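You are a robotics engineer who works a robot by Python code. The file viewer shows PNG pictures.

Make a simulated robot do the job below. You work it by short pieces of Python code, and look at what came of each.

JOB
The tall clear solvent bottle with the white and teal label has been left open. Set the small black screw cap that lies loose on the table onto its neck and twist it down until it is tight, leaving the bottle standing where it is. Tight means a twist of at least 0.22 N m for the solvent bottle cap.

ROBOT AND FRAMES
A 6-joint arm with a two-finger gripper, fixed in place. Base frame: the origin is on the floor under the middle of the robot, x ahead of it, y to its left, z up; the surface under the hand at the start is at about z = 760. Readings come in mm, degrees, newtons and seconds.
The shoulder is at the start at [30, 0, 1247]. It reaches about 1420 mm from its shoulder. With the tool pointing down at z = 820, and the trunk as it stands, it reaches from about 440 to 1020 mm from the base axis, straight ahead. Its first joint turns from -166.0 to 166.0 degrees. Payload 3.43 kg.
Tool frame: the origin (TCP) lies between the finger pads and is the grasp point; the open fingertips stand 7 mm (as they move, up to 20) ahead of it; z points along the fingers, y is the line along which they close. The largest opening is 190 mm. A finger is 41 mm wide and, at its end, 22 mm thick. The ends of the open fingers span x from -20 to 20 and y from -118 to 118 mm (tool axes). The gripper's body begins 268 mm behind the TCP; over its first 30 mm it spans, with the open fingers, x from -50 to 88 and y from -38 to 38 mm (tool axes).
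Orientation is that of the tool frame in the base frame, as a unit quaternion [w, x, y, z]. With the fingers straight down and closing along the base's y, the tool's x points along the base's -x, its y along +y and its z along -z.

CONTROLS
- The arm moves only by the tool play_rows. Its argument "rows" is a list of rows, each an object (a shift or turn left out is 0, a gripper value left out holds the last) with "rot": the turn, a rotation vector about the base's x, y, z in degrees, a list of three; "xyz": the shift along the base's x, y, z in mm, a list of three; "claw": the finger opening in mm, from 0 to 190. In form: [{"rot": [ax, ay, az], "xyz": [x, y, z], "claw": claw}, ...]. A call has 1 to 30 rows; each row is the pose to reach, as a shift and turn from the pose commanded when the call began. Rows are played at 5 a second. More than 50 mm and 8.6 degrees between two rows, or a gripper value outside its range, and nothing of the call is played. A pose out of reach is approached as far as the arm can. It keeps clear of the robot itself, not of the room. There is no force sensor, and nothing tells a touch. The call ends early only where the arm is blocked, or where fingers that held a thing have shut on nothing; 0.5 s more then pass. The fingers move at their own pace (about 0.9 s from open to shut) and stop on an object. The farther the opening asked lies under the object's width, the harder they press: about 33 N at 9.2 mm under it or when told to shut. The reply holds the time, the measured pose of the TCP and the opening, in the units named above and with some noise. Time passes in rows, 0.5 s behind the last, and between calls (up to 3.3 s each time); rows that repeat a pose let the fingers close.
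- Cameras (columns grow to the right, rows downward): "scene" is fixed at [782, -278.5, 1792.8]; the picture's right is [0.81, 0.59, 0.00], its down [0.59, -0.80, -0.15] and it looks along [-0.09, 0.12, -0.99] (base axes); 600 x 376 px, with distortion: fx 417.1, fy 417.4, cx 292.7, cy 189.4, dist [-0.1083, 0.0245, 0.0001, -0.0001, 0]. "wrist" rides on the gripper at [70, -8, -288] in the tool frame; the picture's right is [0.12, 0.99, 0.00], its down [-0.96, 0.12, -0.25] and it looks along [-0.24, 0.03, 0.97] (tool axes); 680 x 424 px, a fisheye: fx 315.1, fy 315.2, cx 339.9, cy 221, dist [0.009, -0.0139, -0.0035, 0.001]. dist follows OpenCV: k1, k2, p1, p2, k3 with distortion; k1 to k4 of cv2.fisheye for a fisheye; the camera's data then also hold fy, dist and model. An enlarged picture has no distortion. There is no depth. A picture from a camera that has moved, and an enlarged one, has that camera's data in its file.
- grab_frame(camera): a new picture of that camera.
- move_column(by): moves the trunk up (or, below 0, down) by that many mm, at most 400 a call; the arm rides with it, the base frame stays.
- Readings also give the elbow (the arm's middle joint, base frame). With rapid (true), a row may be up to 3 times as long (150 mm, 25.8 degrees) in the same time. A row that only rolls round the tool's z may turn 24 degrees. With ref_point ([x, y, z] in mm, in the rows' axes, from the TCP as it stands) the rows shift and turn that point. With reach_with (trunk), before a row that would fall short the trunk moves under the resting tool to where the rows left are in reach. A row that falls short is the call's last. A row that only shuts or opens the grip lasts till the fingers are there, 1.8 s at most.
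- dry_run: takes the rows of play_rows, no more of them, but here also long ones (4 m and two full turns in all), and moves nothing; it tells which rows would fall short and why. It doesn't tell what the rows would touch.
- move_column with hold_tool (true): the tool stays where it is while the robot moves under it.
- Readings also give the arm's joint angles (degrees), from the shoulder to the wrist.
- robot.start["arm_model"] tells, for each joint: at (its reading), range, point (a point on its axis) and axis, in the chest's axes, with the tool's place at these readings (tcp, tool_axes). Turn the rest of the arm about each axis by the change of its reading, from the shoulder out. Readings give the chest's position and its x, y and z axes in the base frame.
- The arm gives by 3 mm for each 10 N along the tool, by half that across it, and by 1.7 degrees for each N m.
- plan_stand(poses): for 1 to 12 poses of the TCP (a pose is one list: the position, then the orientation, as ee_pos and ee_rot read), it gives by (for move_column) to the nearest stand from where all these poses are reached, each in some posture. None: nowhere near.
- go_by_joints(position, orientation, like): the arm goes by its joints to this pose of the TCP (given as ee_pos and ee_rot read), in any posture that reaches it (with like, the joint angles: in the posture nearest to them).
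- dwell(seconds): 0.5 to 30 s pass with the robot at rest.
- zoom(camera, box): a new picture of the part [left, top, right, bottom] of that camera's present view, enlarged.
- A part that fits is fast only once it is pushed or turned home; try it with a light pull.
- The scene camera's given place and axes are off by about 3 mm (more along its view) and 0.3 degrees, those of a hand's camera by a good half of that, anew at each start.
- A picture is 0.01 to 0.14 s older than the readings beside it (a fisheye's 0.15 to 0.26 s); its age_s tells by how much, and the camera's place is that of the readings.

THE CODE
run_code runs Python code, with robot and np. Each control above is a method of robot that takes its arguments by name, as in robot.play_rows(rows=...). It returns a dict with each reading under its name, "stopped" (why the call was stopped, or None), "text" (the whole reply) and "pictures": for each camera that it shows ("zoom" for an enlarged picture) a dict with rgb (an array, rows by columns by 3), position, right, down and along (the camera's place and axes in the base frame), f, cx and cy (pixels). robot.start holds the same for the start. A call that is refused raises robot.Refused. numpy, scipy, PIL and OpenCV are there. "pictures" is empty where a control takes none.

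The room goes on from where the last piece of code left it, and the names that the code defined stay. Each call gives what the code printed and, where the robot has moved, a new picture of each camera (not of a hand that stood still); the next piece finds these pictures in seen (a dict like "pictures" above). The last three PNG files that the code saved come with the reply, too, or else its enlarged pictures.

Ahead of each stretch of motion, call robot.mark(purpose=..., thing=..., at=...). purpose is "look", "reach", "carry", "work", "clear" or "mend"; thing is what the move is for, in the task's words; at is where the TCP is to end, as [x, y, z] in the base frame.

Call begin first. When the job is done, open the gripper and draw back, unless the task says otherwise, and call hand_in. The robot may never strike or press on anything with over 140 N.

Request:
begin()

```text
The code runs in /workdir/runs/start0.
clock: 0.0
ee_pos: [697.1, -0.4, 1231.1]
ee_rot: [0.0, 0.0, 1.0, 0.001]
opening: 189.9
joint angles: [0.0, 21.3, 0.0, 90.0, 0.0, 68.7, 0.0]
elbow: [276.9, 2.3, 1761.7]
trunk travel left (down, up): [-224.0, 216.0]
chest position: [1.1, 0.4, 1245.9]
chest axes: [[1.0, -0.0001, -0.0008], [0.0001, 1.0, 0.0], [0.0008, 0.0, 1.0]]
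at 0 s; pictures: scene, wrist
```

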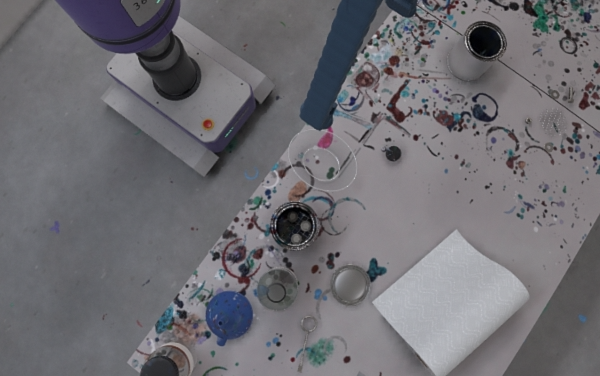

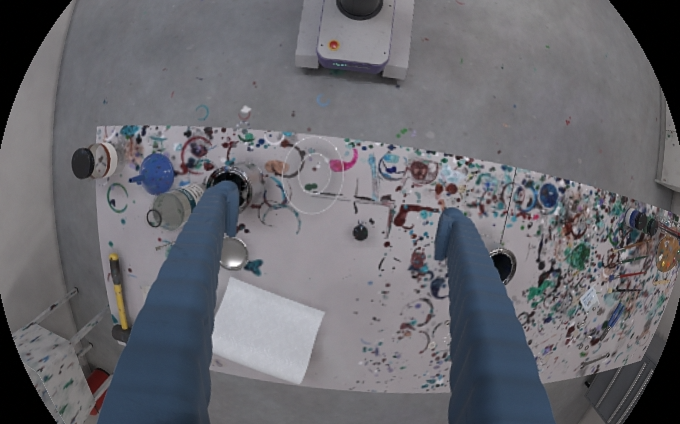

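```python
import json
print({k:v for k,v in robot.start.items() if k not in('pictures',)})
for k,p in robot.start['pictures'].items():
    print(k,{a:b for a,b in p.items() if a!='rgb'})
from PIL import Image
def Z(cam,box,name):
    r=robot.zoom(camera=cam,box=box)
    p=r['pictures']['zoom']
    Image.fromarray(p['rgb']).save(name+'.png')
    print(name,p['rgb'].shape,{a:b for a,b in p.items() if a!='rgb'})
    return p
z1=Z('scene',[225,240,335,340],'z1')
z2=Z('wrist',[125,160,235,250],'z2')
z3=Z('wrist',[330,205,390,260],'z3')
```

```text
{'stopped': None, 'text': 'clock: 0.0\nee_pos: [697.1, -0.4, 1231.1]\nee_rot: [0.0, 0.0, 1.0, 0.001]\nopening: 189.9\njoint angles: [0.0, 21.3, 0.0, 90.0, 0.0, 68.7, 0.0]\nelbow: [276.9, 2.3, 1761.7]\ntrunk travel left (down, up): [-224.0, 216.0]\nchest position: [1.1, 0.4, 1245.9]\nchest axes: [[1.0, -0.0001, -0.0008], [0.0001, 1.0, 0.0], [0.0008, 0.0, 1.0]]', 'clock': 0.0, 'ee_pos': [697.1, -0.4, 1231.1], 'ee_rot': [0.0, 0.0, 1.0, 0.001], 'opening': 189.9, 'joint angles': [0.0, 21.3, 0.0, 90.0, 0.0, 68.7, 0.0], 'elbow': [276.9, 2.3, 1761.7], 'trunk travel left (down, up)': [-224.0, 216.0], 'chest position': [1.1, 0.4, 1245.9], 'chest axes': [[1.0, -0.0001, -0.0008], [0.0001, 1.0, 0.0], [0.0008, 0.0, 1.0]], 'arm_model': {'at': [-0.02, 21.28, 0.0, 90.05, 0.0, 68.68, 0.02], 'range': [[-164.0, 164.0], [-84.0, 118.0], [0.0, 0.0], [2.0, 147.0], [-164.0, 164.0], [-115.0, 115.0], [-172.0, 172.0]], 'point': [[29.2, 0.0, -176.5], [29.0, 0.0, 1.5], [91.0, 0.0, 160.9], [277.4, 0.0, 516.5], [422.0, 0.1, 508.5], [694.4, 0.2, 402.4], [694.5, 0.2, 332.4]], 'axis': [[0.0008, 0.0, -1.0], [-0.0003, 1.0, 0.0], [0.0, 0.0, 0.0], [-0.0003, 1.0, 0.0], [0.9318, 0.0003, -0.3629], [-0.0003, 1.0, 0.0], [0.0008, 0.0, -1.0]], 'slides': [False, False, False, False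, False, False, False], 'tcp': [694.7, 0.2, -12.6], 'tool_axes': [[-1.0, 0.0, -0.0008], [0.0, 1.0, 0.0], [0.0008, 0.0, -1.0]]}}
scene {'position': array([ 782. , -278.5, 1792.8]), 'right': array([0.8058, 0.5922, 0.    ]), 'down': array([ 0.5853, -0.7964, -0.1521]), 'along': array([-0.0901,  0.1226, -0.9884]), 'f': 417.1, 'cx': 292.7, 'cy': 189.4, 'fy': 417.4, 'dist': array([-1.083e-01,  2.450e-02,  1.000e-04, -1.000e-04,  0.000e+00]), 'model': 'radial', 'age_s': 0.113}
wrist {'position': array([ 626. ,   -8.5, 1518.2]), 'right': array([-0.1197,  0.9928, -0.001 ]), 'down': array([0.9623, 0.1163, 0.2458]), 'along': array([ 0.2442,  0.0285, -0.9693]), 'f': 315.1, 'cx': 339.9, 'cy': 221.0, 'fy': 315.2, 'dist': array([ 0.009 , -0.0139, -0.0035,  0.001 ]), 'model': 'fisheye', 'age_s': 0.198}
z1 (377, 600, 3) {'position': array([ 782. , -278.5, 1792.8]), 'right': array([0.8058, 0.5922, 0.    ]), 'down': array([ 0.5853, -0.7964, -0.1521]), 'along': array([-0.0901,  0.1226, -0.9884]), 'f': 1533.7, 'cx': 347.5, 'cy': -186.2, 'age_s': 0.113}
z2 (680, 680, 3) {'position': array([ 626. ,   -8.5, 1518.2]), 'right': array([-0.1197,  0.9928, -0.001 ]), 'down': array([0.9623, 0.1163, 0.2458]), 'along': array([ 0.2442,  0.0285, -0.9693]), 'f': 1421.1, 'cx': 1171.3, 'cy': 428.1, 'age_s': 0.198}
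z3 (680, 680, 3) {'position': array([ 626. ,   -8.5, 1518.2]), 'right': array([-0.1197,  0.9928, -0.001 ]), 'down': array([0.9623, 0.1163, 0.2458]), 'along': array([ 0.2442,  0.0285, -0.9693]), 'f': 2536.7, 'cx': 175.5, 'cy': 245.8, 'age_s': 0.198}
at 0 s; pictures: z1.png, z2.png, z3.png
```

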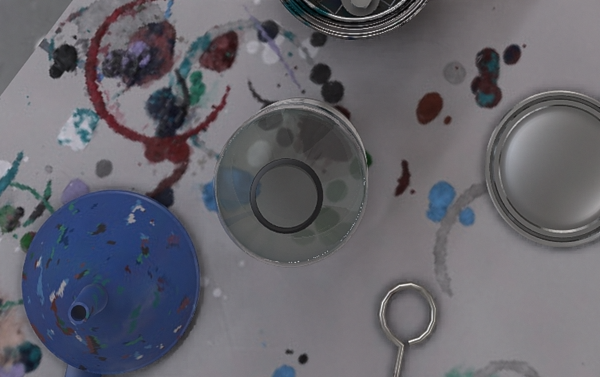

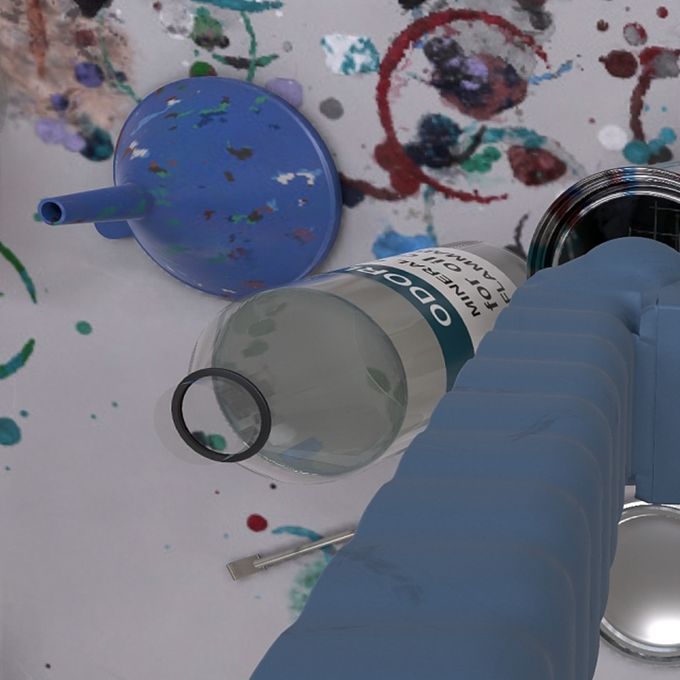

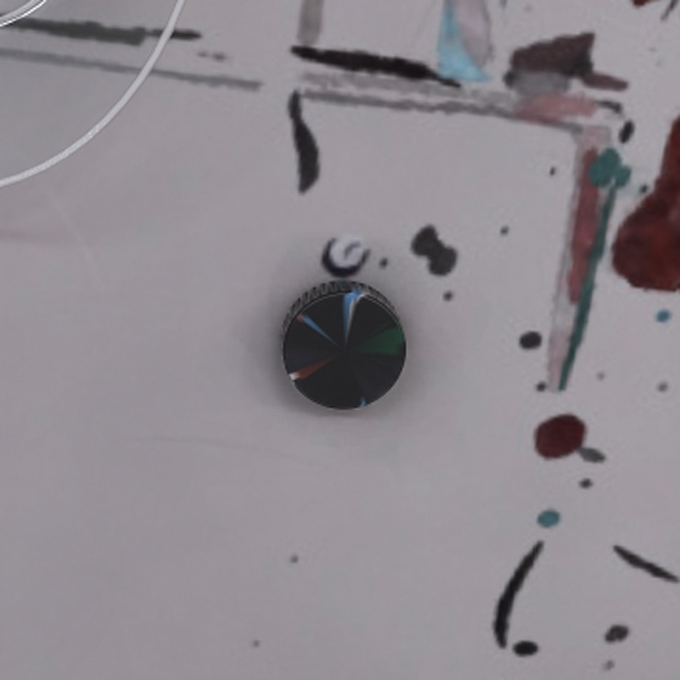

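```python
z4=Z('scene',[363,135,423,173],'z4')
z5=Z('scene',[237,265,317,315],'z5')
z6=Z('wrist',[135,195,180,240],'z6')
```

```text
z4 (377, 600, 3) {'position': array([ 782. , -278.5, 1792.8]), 'right': array([0.8058, 0.5922, 0.    ]), 'down': array([ 0.5853, -0.7964, -0.1521]), 'along': array([-0.0901,  0.1226, -0.9884]), 'f': 4060.3, 'cx': -685.4, 'cy': 536.1, 'age_s': 0.113}
z5 (377, 600, 3) {'position': array([ 782. , -278.5, 1792.8]), 'right': array([0.8058, 0.5922, 0.    ]), 'down': array([ 0.5853, -0.7964, -0.1521]), 'along': array([-0.0901,  0.1226, -0.9884]), 'f': 3075.3, 'cx': 417.2, 'cy': -559.4, 'age_s': 0.113}
z6 (680, 680, 3) {'position': array([ 626. ,   -8.5, 1518.2]), 'right': array([-0.1197,  0.9928, -0.001 ]), 'down': array([0.9623, 0.1163, 0.2458]), 'along': array([ 0.2442,  0.0285, -0.9693]), 'f': 2536.7, 'cx': 2009.8, 'cy': 372.7, 'age_s': 0.198}
at 0 s; pictures: z4.png, z5.png, z6.png
```

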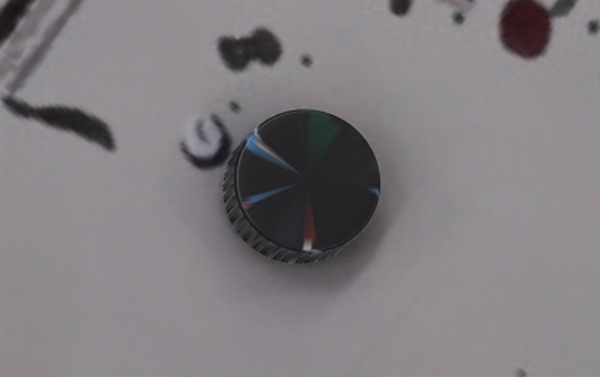

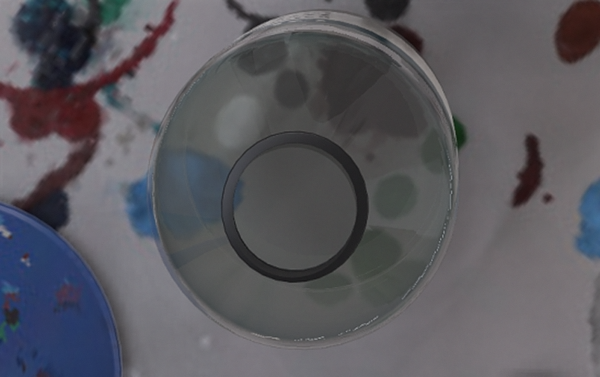

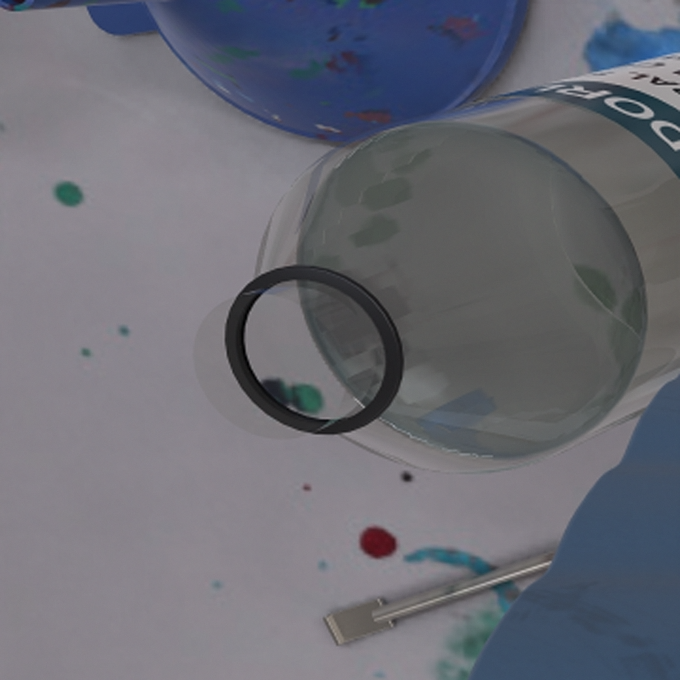

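```python
def ray(p,u,v):
    d=p['along']+p['right']*(u-p['cx'])/p['f']+p['down']*(v-p['cy'])/p['f']
    return np.array(p['position'],float),d/np.linalg.norm(d)
def tri(*rs):
    A=np.zeros((3,3));b=np.zeros(3)
    for o,d in rs:
        M=np.eye(3)-np.outer(d,d);A+=M;b+=M@o
    x=np.linalg.solve(A,b)
    return x.round(1),[round(float(np.linalg.norm(np.cross(x-o,d))),2) for o,d in rs]
def onz(p,u,v,z):
    o,d=ray(p,u,v);return o+d*(z-o[2])/d[2]
def proj(p,X):
    X=np.asarray(X,float)-p['position'];w=X@p['along']
    return np.stack([p['cx']+p['f']*(X@p['right'])/w,p['cy']+p['f']*(X@p['down'])/w],-1)
print('cap top',tri(ray(z4,308,180),ray(z3,344,350)))
print('red dot',tri(ray(z4,524,27),ray(z3,560,437)))
print('small dot',tri(ray(z4,307,60),ray(z3,448,296)))
print('small dot2',tri(ray(z4,235,106),ray(z3,383,262)))
print('ring',tri(ray(z5,294.5,207),ray(z6,313,350)))
print('black dot',tri(ray(z1,303,358),ray(z6,407,477)))
print('funnel tip',tri(ray(z1,79,313),ray(z2,52,211)))
```

```text
cap top (array([838.2,  68.6, 785.2]), [1.91, 1.91])
red dot (array([861.5, 140.1, 772.2]), [1.66, 1.66])
small dot (array([820.8,  99. , 773.2]), [1.88, 1.88])
small dot2 (array([812.6,  77.8, 773.3]), [1.93, 1.93])
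ring (array([ 799.8, -357.1,  985.9]), [0.85, 0.85])
black dot (array([ 875.6, -437. ,  833.9]), [8.26, 8.26])
funnel tip (array([ 745.8, -487.2,  893.1]), [0.99, 0.99])
at 0 s; pictures: none, as the robot has not moved
```

```python
import cv2
def zz(cam,box):
    r=robot.zoom(camera=cam,box=box);return r['pictures']['zoom']
r=robot.zoom(camera='wrist',box=[180,165,260,250]);print({k:v for k,v in r.items() if k!='pictures'})
Image.fromarray(r['pictures']['zoom']['rgb']).save('a.png'); fL0=r['pictures']['zoom']
fR0=Z('wrist',[415,195,495,280],'b')
S_tiles=[zz('scene',[x,y,x+120,y+75]) for x,y in [(340,60),(440,80),(340,125),(440,145),(260,150),(200,220),(290,200),(140,290),(260,295),(470,10),(330,240),(470,190)]]
W0_tiles=[zz('wrist',[x,y,x+100,y+100]) for x,y in [(100,120),(170,120),(240,130),(310,135),(380,145),(350,220),(240,200),(350,290),(100,190),(470,170),(500,240)]]
print([t['f'] for t in S_tiles],[t['f'] for t in W0_tiles])
print([t['position'] for t in W0_tiles][:3])
zc=Z('wrist',[335,212,385,252],'c')
```

```text
{'stopped': None, 'text': '7.13 times; it has an f, cx and cy of its own', '7.13 times; it has an f, cx and cy of its own': ''}
b (680, 680, 3) {'position': array([ 626. ,   -8.5, 1518.2]), 'right': array([-0.1197,  0.9928, -0.001 ]), 'down': array([0.9623, 0.1163, 0.2458]), 'along': array([ 0.2442,  0.0285, -0.9693]), 'f': 2271.7, 'cx': -552.3, 'cy': 207.4, 'age_s': 0.198}
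[2002.4, 1891.8, 2028.5, 1916.4, 2076.5, 2061.0, 2059.8, 1958.0, 1993.4, 1812.4, 2013.9, 1861.8] [1290.9, 1715.9, 2013.3, 2062.4, 1900.2, 1971.5, 2026.7, 1698.7, 1361.4, 1452.3, 1105.4]
[array([ 626. ,   -8.5, 1518.2]), array([ 626. ,   -8.5, 1518.2]), array([ 626. ,   -8.5, 1518.2])]
c (680, 680, 3) {'position': array([ 626. ,   -8.5, 1518.2]), 'right': array([-0.1197,  0.9928, -0.001 ]), 'down': array([0.9623, 0.1163, 0.2458]), 'along': array([ 0.2442,  0.0285, -0.9693]), 'f': 2536.7, 'cx': 176.7, 'cy': 250.3, 'age_s': 0.198}
at 0 s; pictures: a.png, b.png, c.png
```

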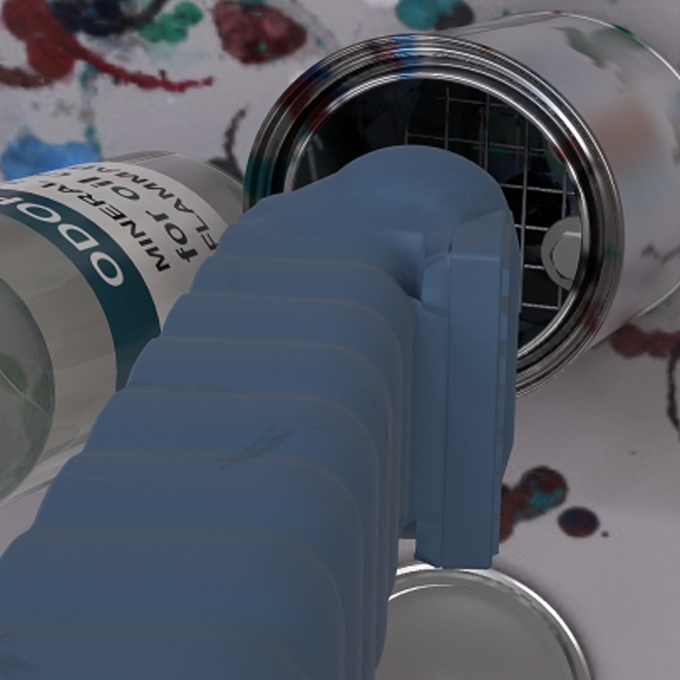

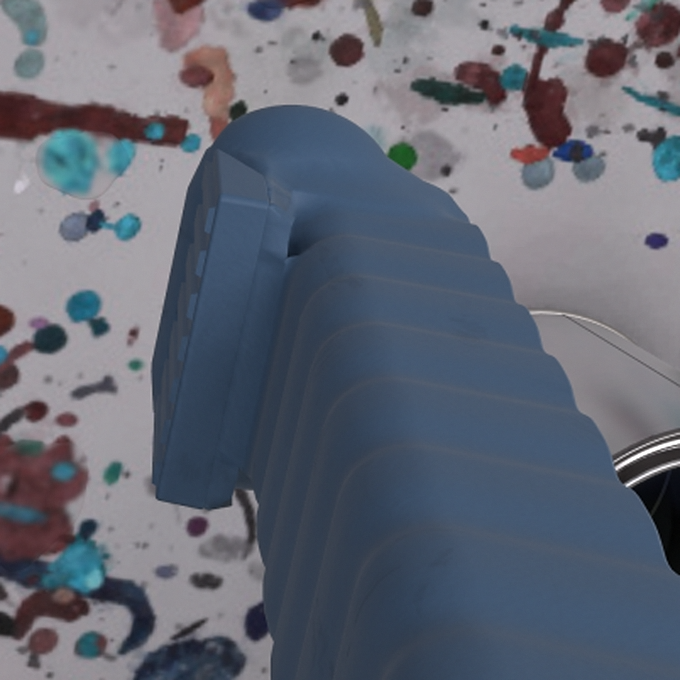

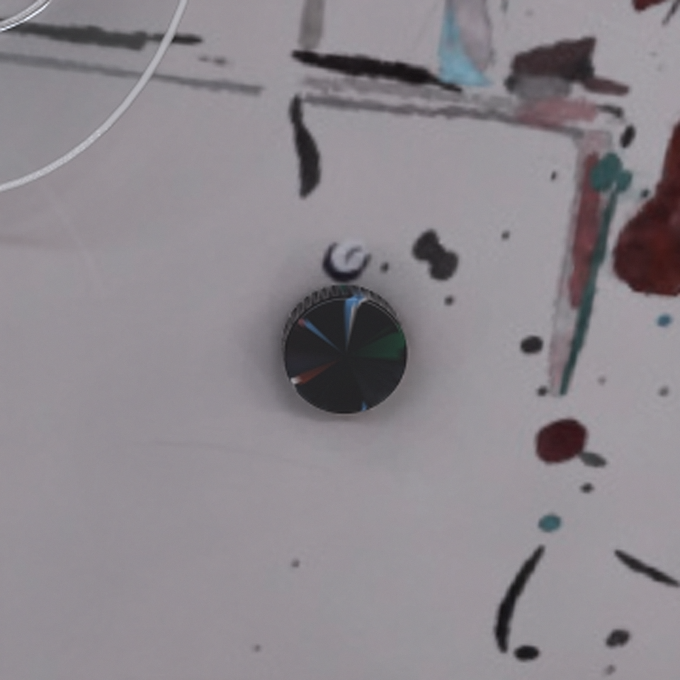

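```python
g1=Z('scene',[260,115,400,203],'a')
g2=Z('wrist',[260,120,370,230],'b')
g3=Z('wrist',[60,100,300,300],'c')
```

```text
a (377, 600, 3) {'position': array([ 782. , -278.5, 1792.8]), 'right': array([0.8058, 0.5922, 0.    ]), 'down': array([ 0.5853, -0.7964, -0.1521]), 'along': array([-0.0901,  0.1226, -0.9884]), 'f': 1767.4, 'cx': 139.5, 'cy': 318.3, 'age_s': 0.113}
b (680, 680, 3) {'position': array([ 626. ,   -8.5, 1518.2]), 'right': array([-0.1197,  0.9928, -0.001 ]), 'down': array([0.9623, 0.1163, 0.2458]), 'along': array([ 0.2442,  0.0285, -0.9693]), 'f': 1847.1, 'cx': 496.3, 'cy': 626.2, 'age_s': 0.198}
c (680, 680, 3) {'position': array([ 626. ,   -8.5, 1518.2]), 'right': array([-0.1197,  0.9928, -0.001 ]), 'down': array([0.9623, 0.1163, 0.2458]), 'along': array([ 0.2442,  0.0285, -0.9693]), 'f': 556.3, 'cx': 750.7, 'cy': 401.5, 'age_s': 0.198}
at 0 s; pictures: a.png, b.png, c.png
```

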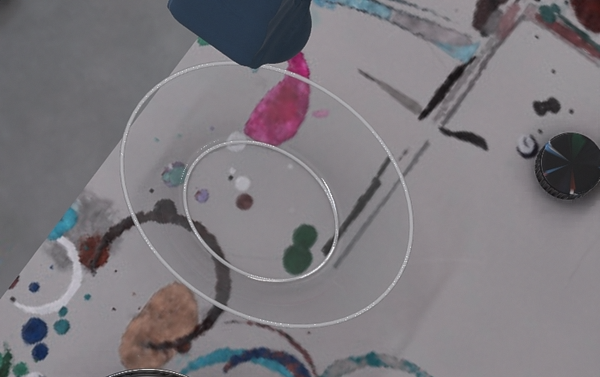

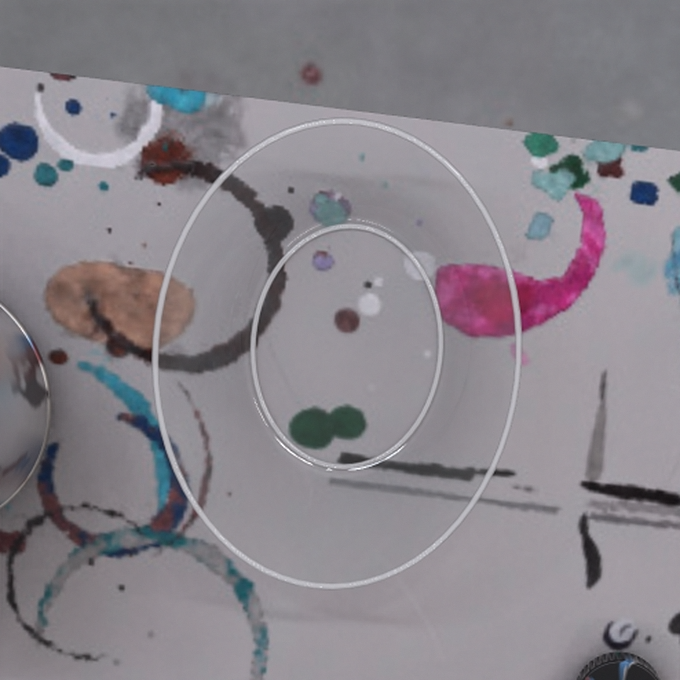

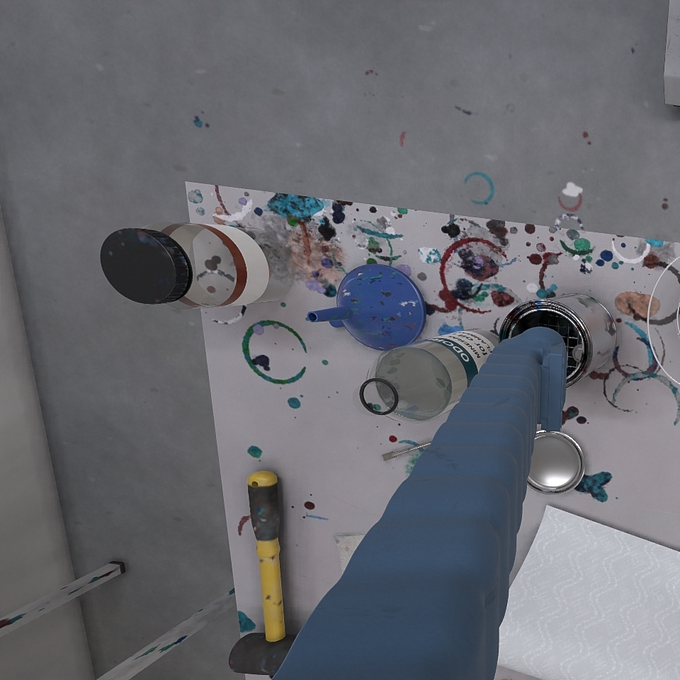

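```python
from scipy.spatial.transform import Rotation as Rot
from scipy.optimize import least_squares
X0,X1,Y0,Y1,RES=590,1150,-640,520,0.5
def ortho(tiles,z):
    xs=np.arange(X0,X1,RES);ys=np.arange(Y0,Y1,RES)
    G=np.stack(list(np.meshgrid(xs,ys,indexing='ij'))+[np.full((len(xs),len(ys)),z)],-1).astype(np.float32)
    out=np.zeros(G.shape,np.uint8);best=np.zeros(G.shape[:2],np.float32)
    for t in tiles:
        uv=proj(t,G).astype(np.float32);h,w=t['rgb'].shape[:2]
        m=np.minimum(np.minimum(uv[...,0],w-1-uv[...,0]),np.minimum(uv[...,1],h-1-uv[...,1]))
        m[((G-t['position'])@t['along'])<=0]=-1
        im=cv2.remap(t['rgb'],uv[...,0],uv[...,1],cv2.INTER_LINEAR)
        s=m>best;out[s]=im[s];best[s]=m[s]
    return out,best>0
ZO=762.
oS,mS=ortho(S_tiles,ZO);o0,m0=ortho(W0_tiles,ZO)
Image.fromarray(np.vstack([oS,o0])).resize((1160,1120)).save('a.png')
sift=cv2.SIFT_create(contrastThreshold=0.03)
def feats(o,m):
    g=cv2.cvtColor(o,cv2.COLOR_RGB2GRAY)
    return sift.detectAndCompute(g,cv2.erode(m.astype(np.uint8),np.ones((25,25))))
def match(oa,ma,ob,mb,maxd=40):
    ka,da=feats(oa,ma);kb,db=feats(ob,mb)
    ms=cv2.BFMatcher().knnMatch(da,db,k=2)
    P=np.array([[*ka[a.queryIdx].pt,*kb[a.trainIdx].pt] for a,b in ms if a.distance<0.75*b.distance])
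    P=P[np.linalg.norm(P[:,:2]-P[:,2:],axis=1)<maxd]
    H,inl=cv2.findHomography(P[:,:2],P[:,2:],cv2.RANSAC,1.5)
    P=np.unique(P[inl[:,0]>0].round(3),axis=0)
    e=cv2.perspectiveTransform(P[None,:,:2].copy(),H)[0]-P[:,2:]
    print(len(P),'matches, rms mm',e.std(0)*RES)
    f=lambda q:np.c_[X0+q[:,1]*RES,Y0+q[:,0]*RES,np.full(len(q),ZO)]
    return f(P[:,:2]),f(P[:,2:])
MS0=match(oS,mS,o0,m0)
print((MS0[0]-MS0[1]).mean(0))
```

```text
1657 matches, rms mm [0.15920948 0.14461604]
[0.05815178 5.25204043 0.        ]
at 0 s; pictures: a.png
```

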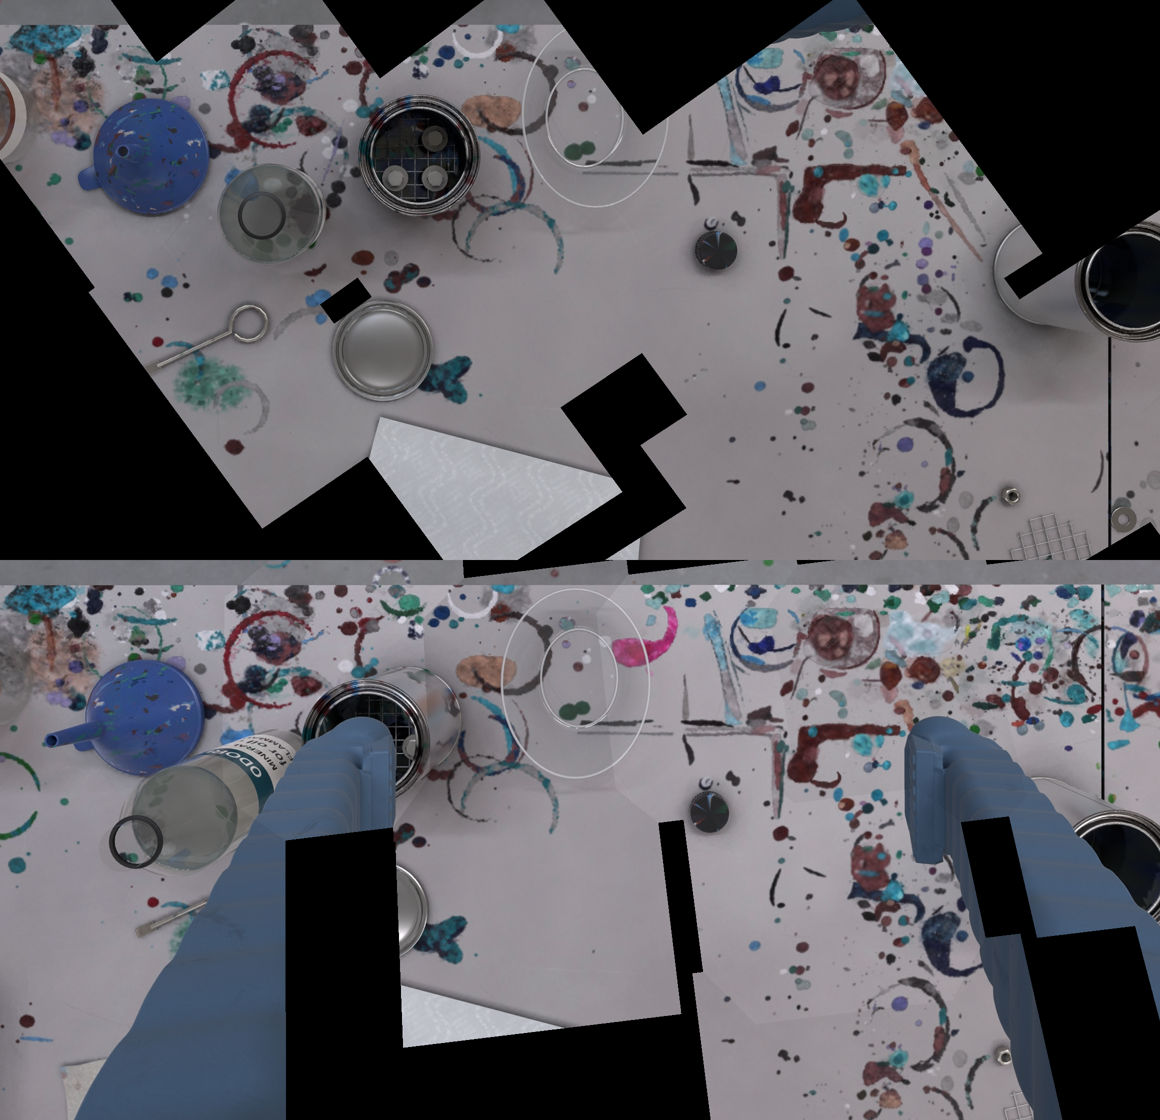

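```python
views={'S':S_tiles[0],'W0':W0_tiles[0]}
pairs=[('S','W0',MS0)]
def Rm(p):
    M=np.stack([p['right'],p['down'],p['along']],1);u,s,vt=np.linalg.svd(M);return u@vt
def rv(d):return Rot.from_rotvec(np.radians(d)).as_matrix()
def poses(x):
    out={};i=13
    for k,p in views.items():
        R=Rm(p);c=np.array(p['position'],float)
        if k=='S':out[k]=(c+x[1:4],rv(x[4:7])@R)
        else:
            out[k]=(c+R@x[7:10]+x[i:i+3],rv(x[i+3:i+6])@R@rv(x[10:13]));i+=6
    return out
def BA(nt=0.4,nr=0.06):
    n=len(views)-1
    sig=np.r_[4,3,3,5,.3,.3,.3,1.8,1.8,2.5,.18,.18,.18,[nt,nt,nt,nr,nr,nr]*n]
    x0=np.zeros(len(sig));x0[0]=760
    def res(x):
        P=poses(x);rs=[(x-x0)/sig]
        for a,b,(A,B) in pairs:
            q=[]
            for k,G in((a,A),(b,B)):
                d=(G-views[k]['position'])@Rm(views[k])@P[k][1].T;c=P[k][0]
                q.append(c[:2]+d[:,:2]*((x[0]-c[2])/d[:,2])[:,None])
            rs.append((q[0]-q[1]).ravel()/(0.2*max(1,np.sqrt(len(A)/150))))
        return np.concatenate(rs)
    s=least_squares(res,x0,x_scale=sig)
    sd=np.sqrt(np.diag(np.linalg.inv(s.jac.T@s.jac)))
    np.set_printoptions(suppress=True,precision=2,linewidth=150)
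    print('cost',s.cost,'table',s.x[0].round(2),'+-',sd[0].round(2));print('scene',s.x[1:7],sd[1:7]);print('mount',s.x[7:13],sd[7:13]);print(s.x[13:].reshape(-1,6))
    return s.x
xs=BA()
def C(p,k=None):
    q=dict(p)
    if k: c,R=poses(xs)[k]
    else: R=Rm(p);c=p['position']+R@xs[7:10];R=R@rv(xs[10:13])
    q['position']=c;q['right'],q['down'],q['along']=R.T;return q
print('cap top',tri(ray(C(z4,'S'),308,180),ray(C(z3,'W0'),344,350)))
print('small dot',tri(ray(C(z4,'S'),307,60),ray(C(z3,'W0'),448,296)))
print('ring',tri(ray(C(z5,'S'),294.5,207),ray(C(z6,'W0'),313,350)))
print('dish',tri(ray(C(g1,'S'),266,194),ray(C(g2,'W0'),337,353)))
```

```text
cost 84.405206071471 table 763.11 +- 3.59
scene [-0.55 -0.39 -2.1  -0.2  -0.01  0.05] [1.78 1.89 2.84 0.05 0.03 0.16]
mount [ 0.12  0.12  0.77  0.03 -0.    0.01] [1.6  1.57 2.08 0.06 0.08 0.15]
[[ 0.01  0.01 -0.02 -0.    0.   -0.  ]]
cap top (array([839.3,  68.4, 775.6]), [0.12, 0.12])
small dot (array([821.8,  99.1, 763. ]), [0.04, 0.04])
ring (array([ 800.4, -360.2,  981. ]), [0.02, 0.02])
dish (array([706.4, -60.4, 805.3]), [1.19, 1.19])
at 0 s; pictures: none, as the robot has not moved
```

```python
cur=robot.start
def qR(q):return Rot.from_quat([q[1],q[2],q[3],q[0]])
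RD=Rot.from_quat([0,1,0,0])
def yawtilt(r):
    M=(qR(r['ee_rot'])*RD.inv()).as_matrix()
    return round(np.degrees(np.arctan2(M[1,0]-M[0,1],M[0,0]+M[1,1])),2),np.degrees(qR(r['ee_rot']).as_matrix()[:2,2]).round(2)
def ease(n,a=0.25):
    t=np.linspace(0,1,400);v=np.clip(np.minimum(t,1-t)/a,0,1);s=np.cumsum(v);s/=s[-1]
    return np.interp(np.arange(1,n+1)/n,t,s)
log=[]
def play(rows,**k):
    global cur
    cur=robot.play_rows(rows=rows,**k);log.append(cur);print(cur['text']);print('yaw,tilt',yawtilt(cur),'stopped',cur['stopped']);return cur
tgt=np.array([839.3,68.4,825.]);d=tgt-np.array(cur['ee_pos'])
s=ease(17)
rows=[{'xyz':[float(d[0]*(1-(1-u)**1.4)),float(d[1]*(1-(1-u)**1.4)),float(d[2]*u)],'rot':[0,0,float(90*u)],'claw':float(190-(190-58)*u)} for u in np.clip(s,0,1)]
print(robot.dry_run(rows=rows)['text'])
robot.mark(purpose='reach',thing='small black screw cap',at=[839.3,68.4,785])
play(rows)
```

```text
every row is in reach
clock: 4.5
ee_pos: [837.7, 70.8, 827.8]
ee_rot: [0.001, -0.706, 0.708, -0.001]
opening: 59.0
joint angles: [-5.1, 54.8, 0.0, 84.1, -0.2, 40.9, -84.6]
elbow: [518.8, 43.9, 1540.7]
joints allow a turn about the tool's z of: [250.0, -80.0]
trunk travel left (down, up): [-224.0, 216.0]
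chest position: [1.3, 0.4, 1245.9]
chest axes: [[1.0, -0.0001, -0.0009], [0.0001, 1.0, 0.0], [0.0009, 0.0, 1.0]]
yaw,tilt (np.float64(89.84), array([ 0.16, -0.  ])) stopped None
at 5 s; pictures: scene, wrist
```

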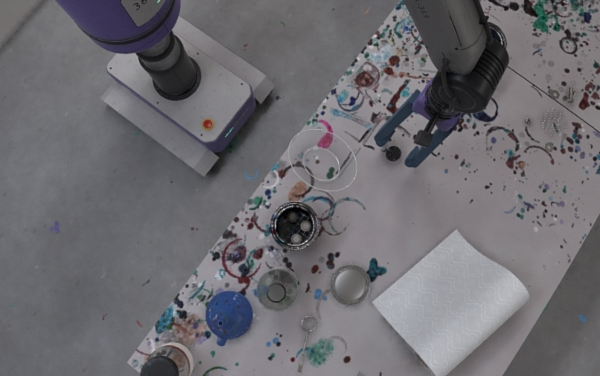

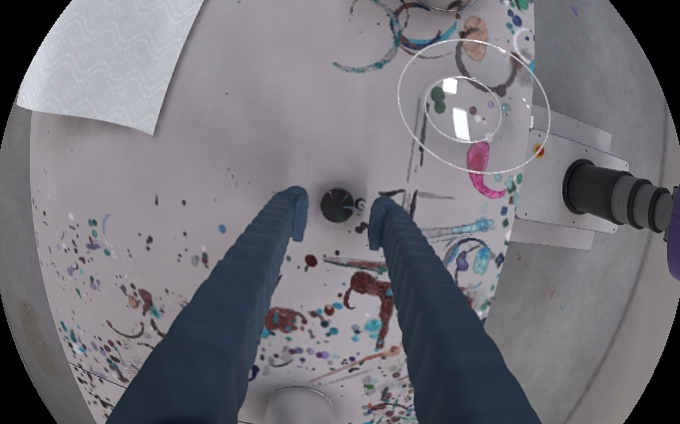

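```python
print({a:b for a,b in seen['wrist'].items() if a!='rgb'})
print(cur['pictures'].keys())
r=robot.grab_frame(camera='wrist');print(r['text'],r['pictures']['wrist']['position'])
W1_tiles=[zz('wrist',[x,y,x+150,y+150]) for x,y in [(310,0),(400,0),(390,140),(390,250),(260,150),(240,270),(110,200),(60,250),(270,240)]]
o1,m1=ortho(W1_tiles,ZO)
views['W1']=W1_tiles[0]
pairs+= [('S','W1',match(oS,mS,o1,m1)),('W0','W1',match(o0,m0,o1,m1))]
xs=BA()
c1=Z('wrist',[280,155,400,275],'a')
s1=Z('scene',[360,122,440,178],'b')
c1b=Z('wrist',[310,180,365,230],'c')
```

```text
{'position': array([ 844.5,    1.9, 1116.4]), 'right': array([-0.99, -0.12, -0.  ]), 'down': array([-0.11,  0.96,  0.25]), 'along': array([-0.03,  0.24, -0.97]), 'f': 315.1, 'cx': 339.9, 'cy': 221.0, 'fy': 315.2, 'dist': array([ 0.01, -0.01, -0.  ,  0.  ]), 'model': 'fisheye', 'age_s': 0.198}
dict_keys([])
taken [ 844.5    1.9 1116.4]
602 matches, rms mm [0.14 0.13]
722 matches, rms mm [0.19 0.17]
cost 267.4082052552477 table 766.84 +- 2.03
scene [-0.73  3.58 -4.6  -0.19  0.03  0.09] [1.05 0.73 2.07 0.02 0.02 0.15]
mount [ 2.5   0.13  1.62  0.07 -0.   -0.02] [0.51 0.66 1.88 0.04 0.05 0.14]
[[ 0.1   0.04 -0.    0.01 -0.02  0.01]
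 [-0.09 -0.1  -0.04 -0.03 -0.01 -0.01]]
a (680, 680, 3) {'position': array([ 844.5,    1.9, 1116.4]), 'right': array([-0.99, -0.12, -0.  ]), 'down': array([-0.11,  0.96,  0.25]), 'along': array([-0.03,  0.24, -0.97]), 'f': 1739.5, 'cx': 339.5, 'cy': 374.4, 'age_s': 0.198}
b (377, 600, 3) {'position': array([ 782. , -278.5, 1792.8]), 'right': array([0.81, 0.59, 0.  ]), 'down': array([ 0.59, -0.8 , -0.15]), 'along': array([-0.09,  0.12, -0.99]), 'f': 2753.4, 'cx': -417.1, 'cy': 451.8, 'age_s': 0.112}
c (680, 680, 3) {'position': array([ 844.5,    1.9, 1116.4]), 'right': array([-0.99, -0.12, -0.  ]), 'down': array([-0.11,  0.96,  0.25]), 'along': array([-0.03,  0.24, -0.97]), 'f': 2536.7, 'cx': 359.1, 'cy': 470.2, 'age_s': 0.198}
at 5 s; pictures: a.png, b.png, c.png
```

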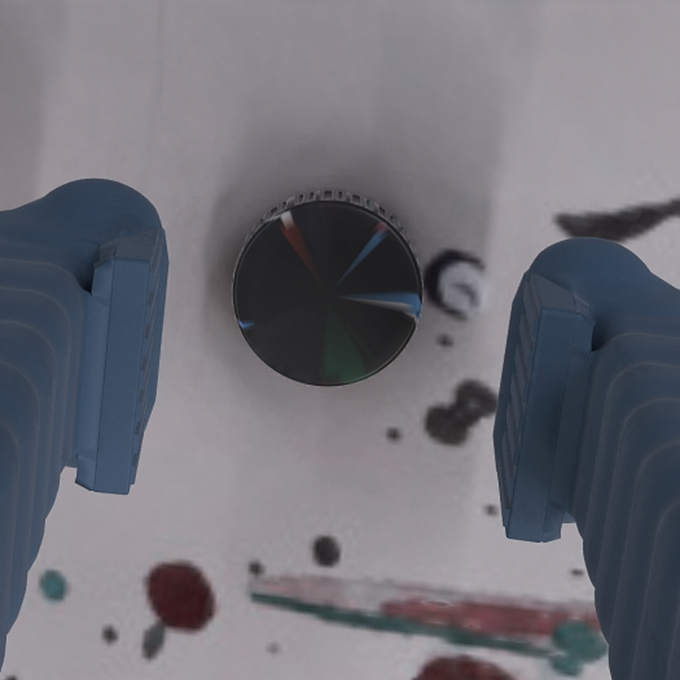

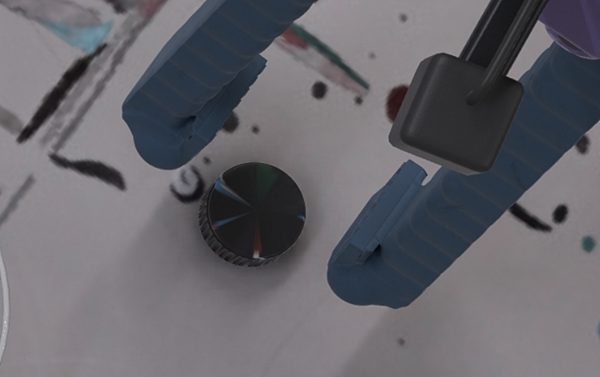

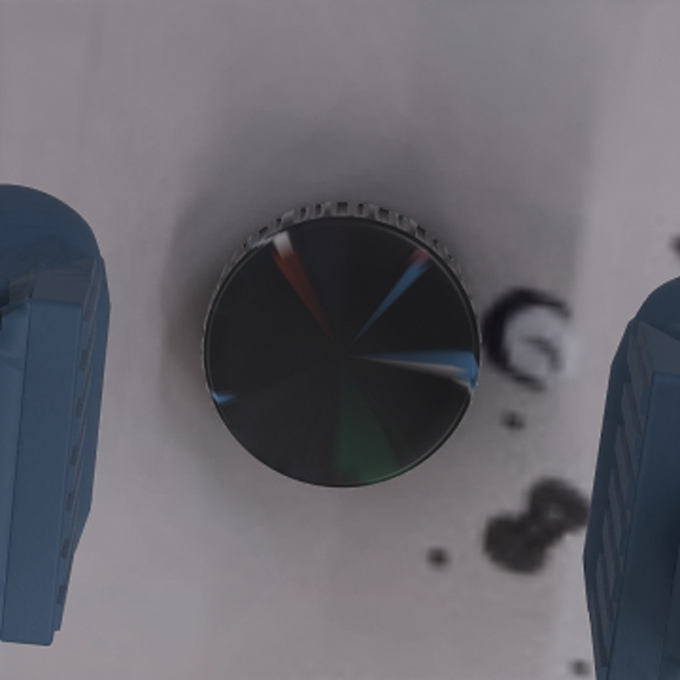

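```python
print('cap top',tri(ray(C(z4,'S'),308,180),ray(C(z3,'W0'),344,350),ray(C(c1b,'W1'),343,352)))
print('ring',tri(ray(C(z5,'S'),294.5,207),ray(C(z6,'W0'),313,350)))
def crop(p,box,k,name=None,gamma=0.7):
    l,t,r,b=box;im=cv2.resize(p['rgb'][t:b,l:r],None,fx=k,fy=k,interpolation=cv2.INTER_CUBIC)
    im=(255*(im/255.)**gamma).astype(np.uint8)
    q=dict(p);q['rgb']=im;q['f']=p['f']*k;q['cx']=(p['cx']-l+.5)*k-.5;q['cy']=(p['cy']-t+.5)*k-.5
    if name:Image.fromarray(im).save(name+'.png')
    return q
sf=zz('scene',[392,142,432,172])
sfc=crop(sf,[170,20,470,340],3,'a')
wf=zz('wrist',[272,185,322,245])
wfc=crop(wf,[180,70,480,600],2,'b')
sg=zz('scene',[365,122,405,152])
sgc=crop(sg,[160,20,460,340],3,'c')
```

```text
cap top (array([837.5,  70.1, 780.3]), [0.36, 0.16, 0.36])
ring (array([ 799.5, -355.6,  983.2]), [0.02, 0.02])
at 5 s; pictures: a.png, b.png, c.png
```

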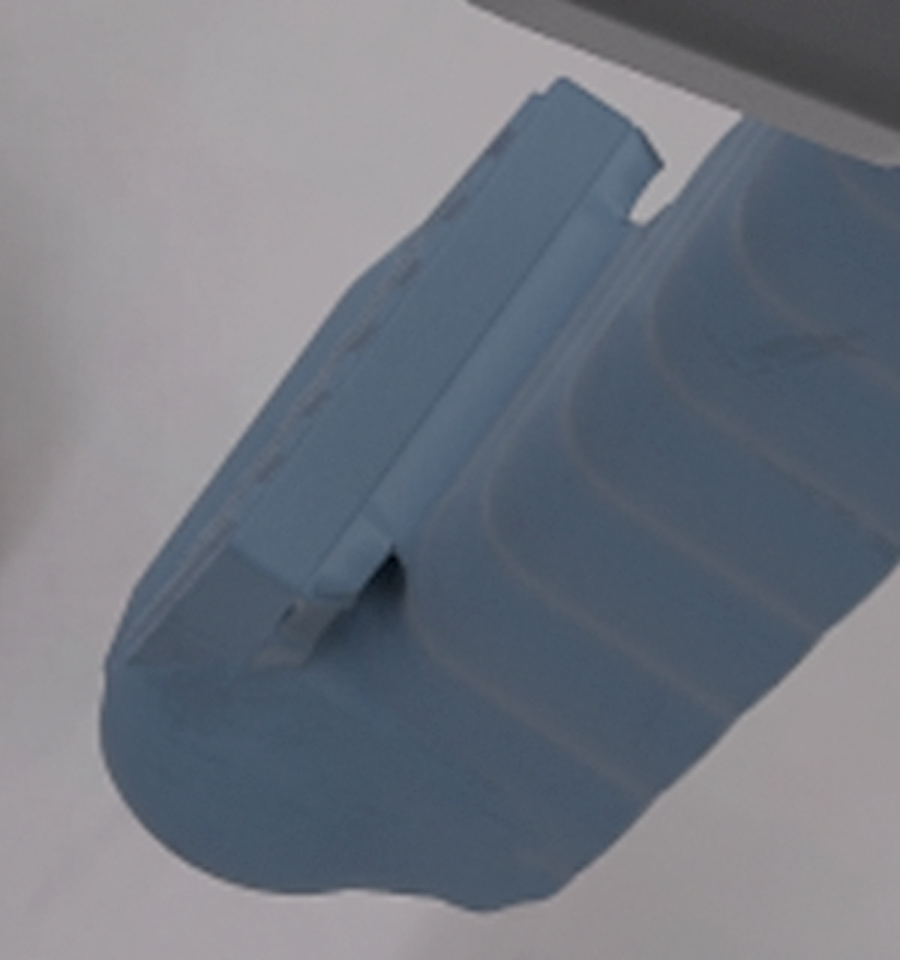

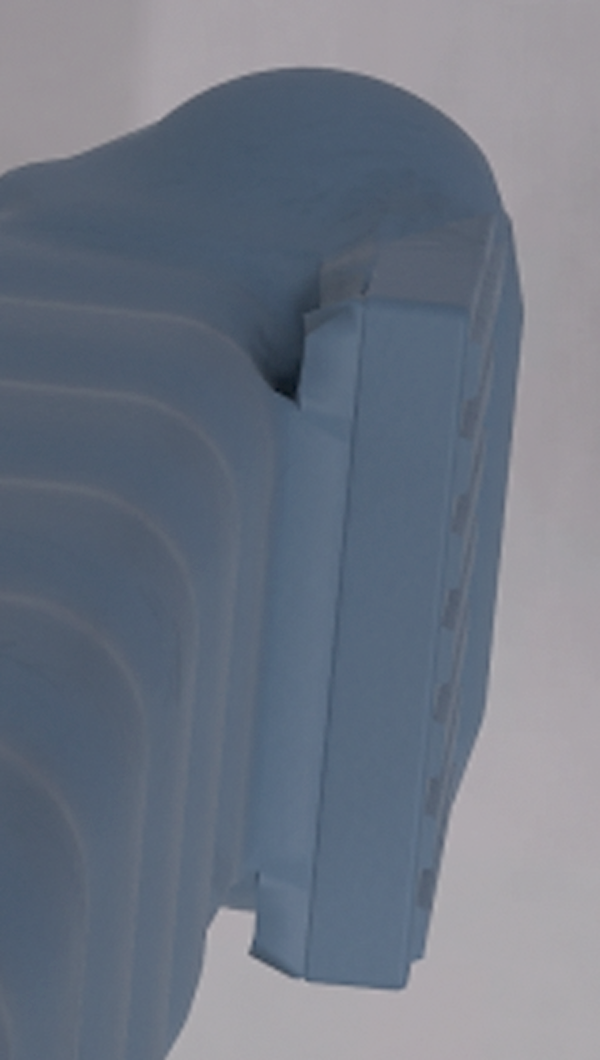

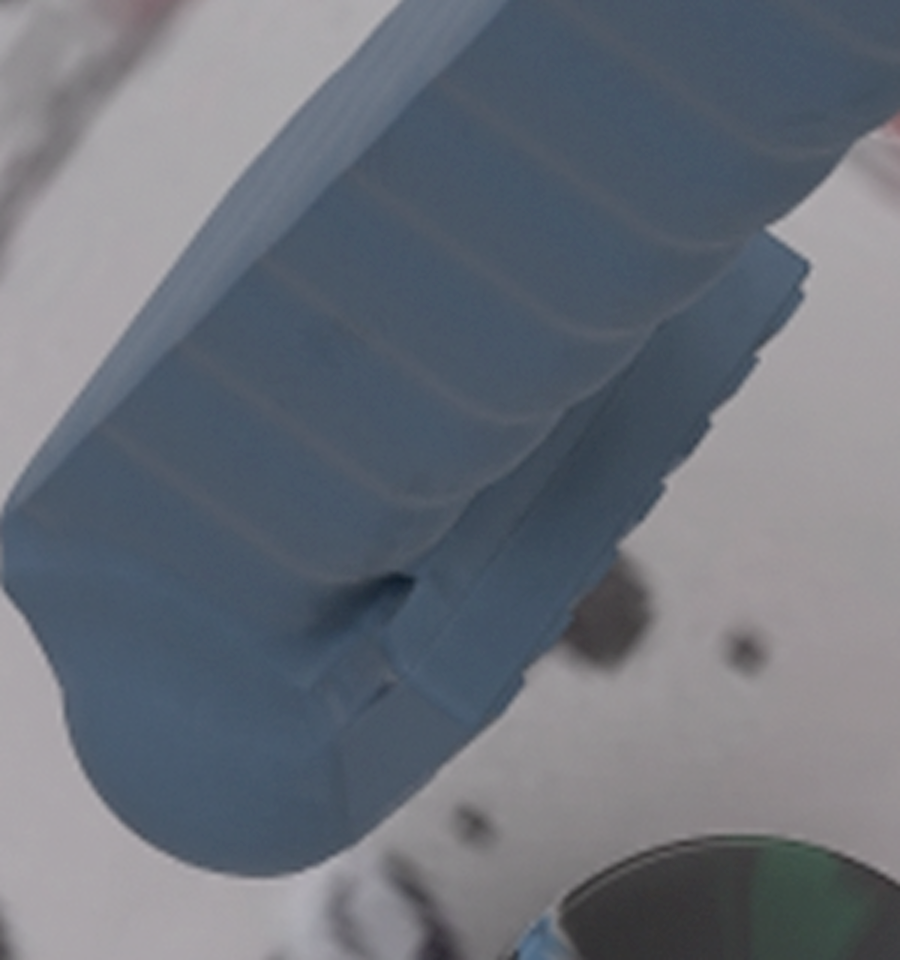

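```python
Rt=qR(cur['ee_rot']).as_matrix();pt=np.array(cur['ee_pos'])
A_,B_=C(sfc,'S'),C(wfc,'W1')
for a,b in [((562,77),(405,990)),((663,164),(251,953)),((233,543),(465,308)),((393,550),(298,403)),((128,663),(495,213)),((355,280),(485,715)),((288,612),(364,290))]:
    X,e=tri(ray(A_,*a),ray(B_,*b));print(X,e,Rt.T@(X-pt))
for P_,uv in((B_,(315,68)),(A_,(165,850)),(C(sgc,'S'),(130,822)),(C(c1,'W1'),(590,238))):
    o,d=ray(P_,*uv);o=Rt.T@(o-pt);d=Rt.T@d
    print([ (o+d*(x-o[0])/d[0]).round(1) for x in(20.5,15,12)])
# cap circle fit
def edge_fit(p,c,r0,w=8,angs=None,sign=1):
    g=cv2.GaussianBlur(cv2.cvtColor(p['rgb'],cv2.COLOR_RGB2GRAY).astype(np.float32),(0,0),0.8)
    from scipy.ndimage import map_coordinates
    out=[]
    for a in np.radians(angs):
        rr=np.arange(r0-w,r0+w,.25);v=map_coordinates(g,[c[1]+rr*np.sin(a),c[0]+rr*np.cos(a)],order=3)
        r=rr[np.argmax(sign*np.gradient(v))];out.append([c[0]+r*np.cos(a),c[1]+r*np.sin(a)])
    return np.array(out)
def circ(p,E,z):
    Q=np.array([onz(p,u,v,z)[:2] for u,v in E])
    s=least_squares(lambda x:np.linalg.norm(Q-x[:2],axis=1)-x[2],[*Q.mean(0),18],loss='soft_l1',f_scale=.1);return s.x,np.median(abs(s.fun))
print(circ(C(c1b,'W1'),edge_fit(c1b,(343,352),135,angs=range(20,180,4)),780.3))
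print(circ(C(z4,'S'),edge_fit(z4,(308,180),71,angs=range(-120,40,4)),780.3))
print(circ(C(z3,'W0'),edge_fit(z3,(344,350),60,angs=range(0,170,4)),780.3))
for z in (764,765,766,767,768):print(z,circ(C(z4,'S'),edge_fit(z4,(296,192),72,angs=range(65,195,3)),z),circ(C(c1b,'W1'),edge_fit(c1b,(340,333),131,angs=range(210,330,3)),z))
```

```text
[864.4  84.8 871.5] [0.21, 0.21] [-14.08 -26.78 -43.62]
[872.6  84.5 869.5] [0.28, 0.28] [-13.8  -34.98 -41.6 ]
[865.1  50.9 865.1] [0.19, 0.19] [ 19.82 -27.56 -37.22]
[873.5  57.5 861.7] [0.27, 0.27] [ 13.2  -35.93 -33.8 ]
[866.9  51.4 834.5] [0.26, 0.26] [ 19.32 -29.27  -6.62]
[864.5  79.8 836.5] [0.14, 0.14] [ -9.08 -26.8   -8.62]
[871.1  52.3 856.8] [0.14, 0.14] [ 18.41 -33.53 -28.91]
[array([ 20.5, -44.3,  31.1]), array([ 15. , -48.7,  67.4]), array([ 12. , -51.2,  87.1])]
[array([ 20.5, -40.3,  15.7]), array([ 15. , -41.8,  32.2]), array([ 12. , -42.7,  41.2])]
[array([20.5, 45. , 14.3]), array([15. , 44.8, 30.8]), array([12. , 44.7, 39.8])]
[array([20.5, 47.1, 30.8]), array([15. , 53.1, 67. ]), array([12. , 56.3, 86.8])]
(array([837.38,  70.16,  18.52]), np.float64(0.01661307131525902))
(array([837.5 ,  69.88,  18.66]), np.float64(0.02070487008379729))
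(array([837.48,  70.27,  18.57]), np.float64(0.041049827534163086))
764 (array([837.8 ,  71.06,  18.68]), np.float64(0.03864634976587489)) (array([837.76,  68.63,  16.71]), np.float64(0.3011121535567032))
765 (array([837.75,  70.72,  18.66]), np.float64(0.038599716544899465)) (array([837.77,  68.43,  16.66]), np.float64(0.300267520349923))
766 (array([837.69,  70.38,  18.64]), np.float64(0.038553089266269325)) (array([837.78,  68.24,  16.61]), np.float64(0.2994226748633011))
767 (array([837.64,  70.04,  18.62]), np.float64(0.03850645609111858)) (array([837.79,  68.05,  16.57]), np.float64(0.2985777855253886))
768 (array([837.58,  69.71,  18.6 ]), np.float64(0.03845983434603184)) (array([837.81,  67.86,  16.52]), np.float64(0.2977329043289849))
at 5 s; pictures: none, as the robot has not moved
```

```python
am=robot.start['arm_model']
def FK(r):
    q=np.array(r['joint angles'])-am['at'];p=np.array(am['tcp'],float);R=np.array(am['tool_axes']).T
    for i in range(6,-1,-1):
        M=rv(np.array(am['axis'][i])*q[i]);o=np.array(am['point'][i]);p=o+M@(p-o);R=M@R
    Cx=np.array(r['chest axes']).T
    return np.array(r['chest position'])+Cx@p,Cx@R
print(FK(robot.start)[0],FK(cur)[0],FK(cur)[1]*57.3)
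Rct=Rm(W0_tiles[0]).T@FK(robot.start)[1]
def camtool(p):
    R=Rm(p)@Rct;return p['position']-R@np.array([70,-8,-288.]),R
print(camtool(W0_tiles[0])[0],camtool(c1)[0],camtool(c1)[1]*57.3)
wg=zz('wrist',[355,192,405,252])
wgc=crop(wg,[210,90,510,620],2,'b')
s0=robot.start['pictures']['scene']
crop(g1,[140,0,340,100],4,'a')
```

```text
[ 696.1     0.3  1232.88] [837.04  71.25 829.68] [[ -0.15 -57.3    0.22]
 [-57.3    0.15  -0.11]
 [  0.11  -0.22 -57.3 ]]
[ 696.05   -0.51 1230.21] [837.26  72.09 828.43] [[ -0.14 -57.3    0.12]
 [-57.3    0.14   0.03]
 [ -0.03  -0.12 -57.3 ]]
at 5 s; pictures: b.png, a.png
```

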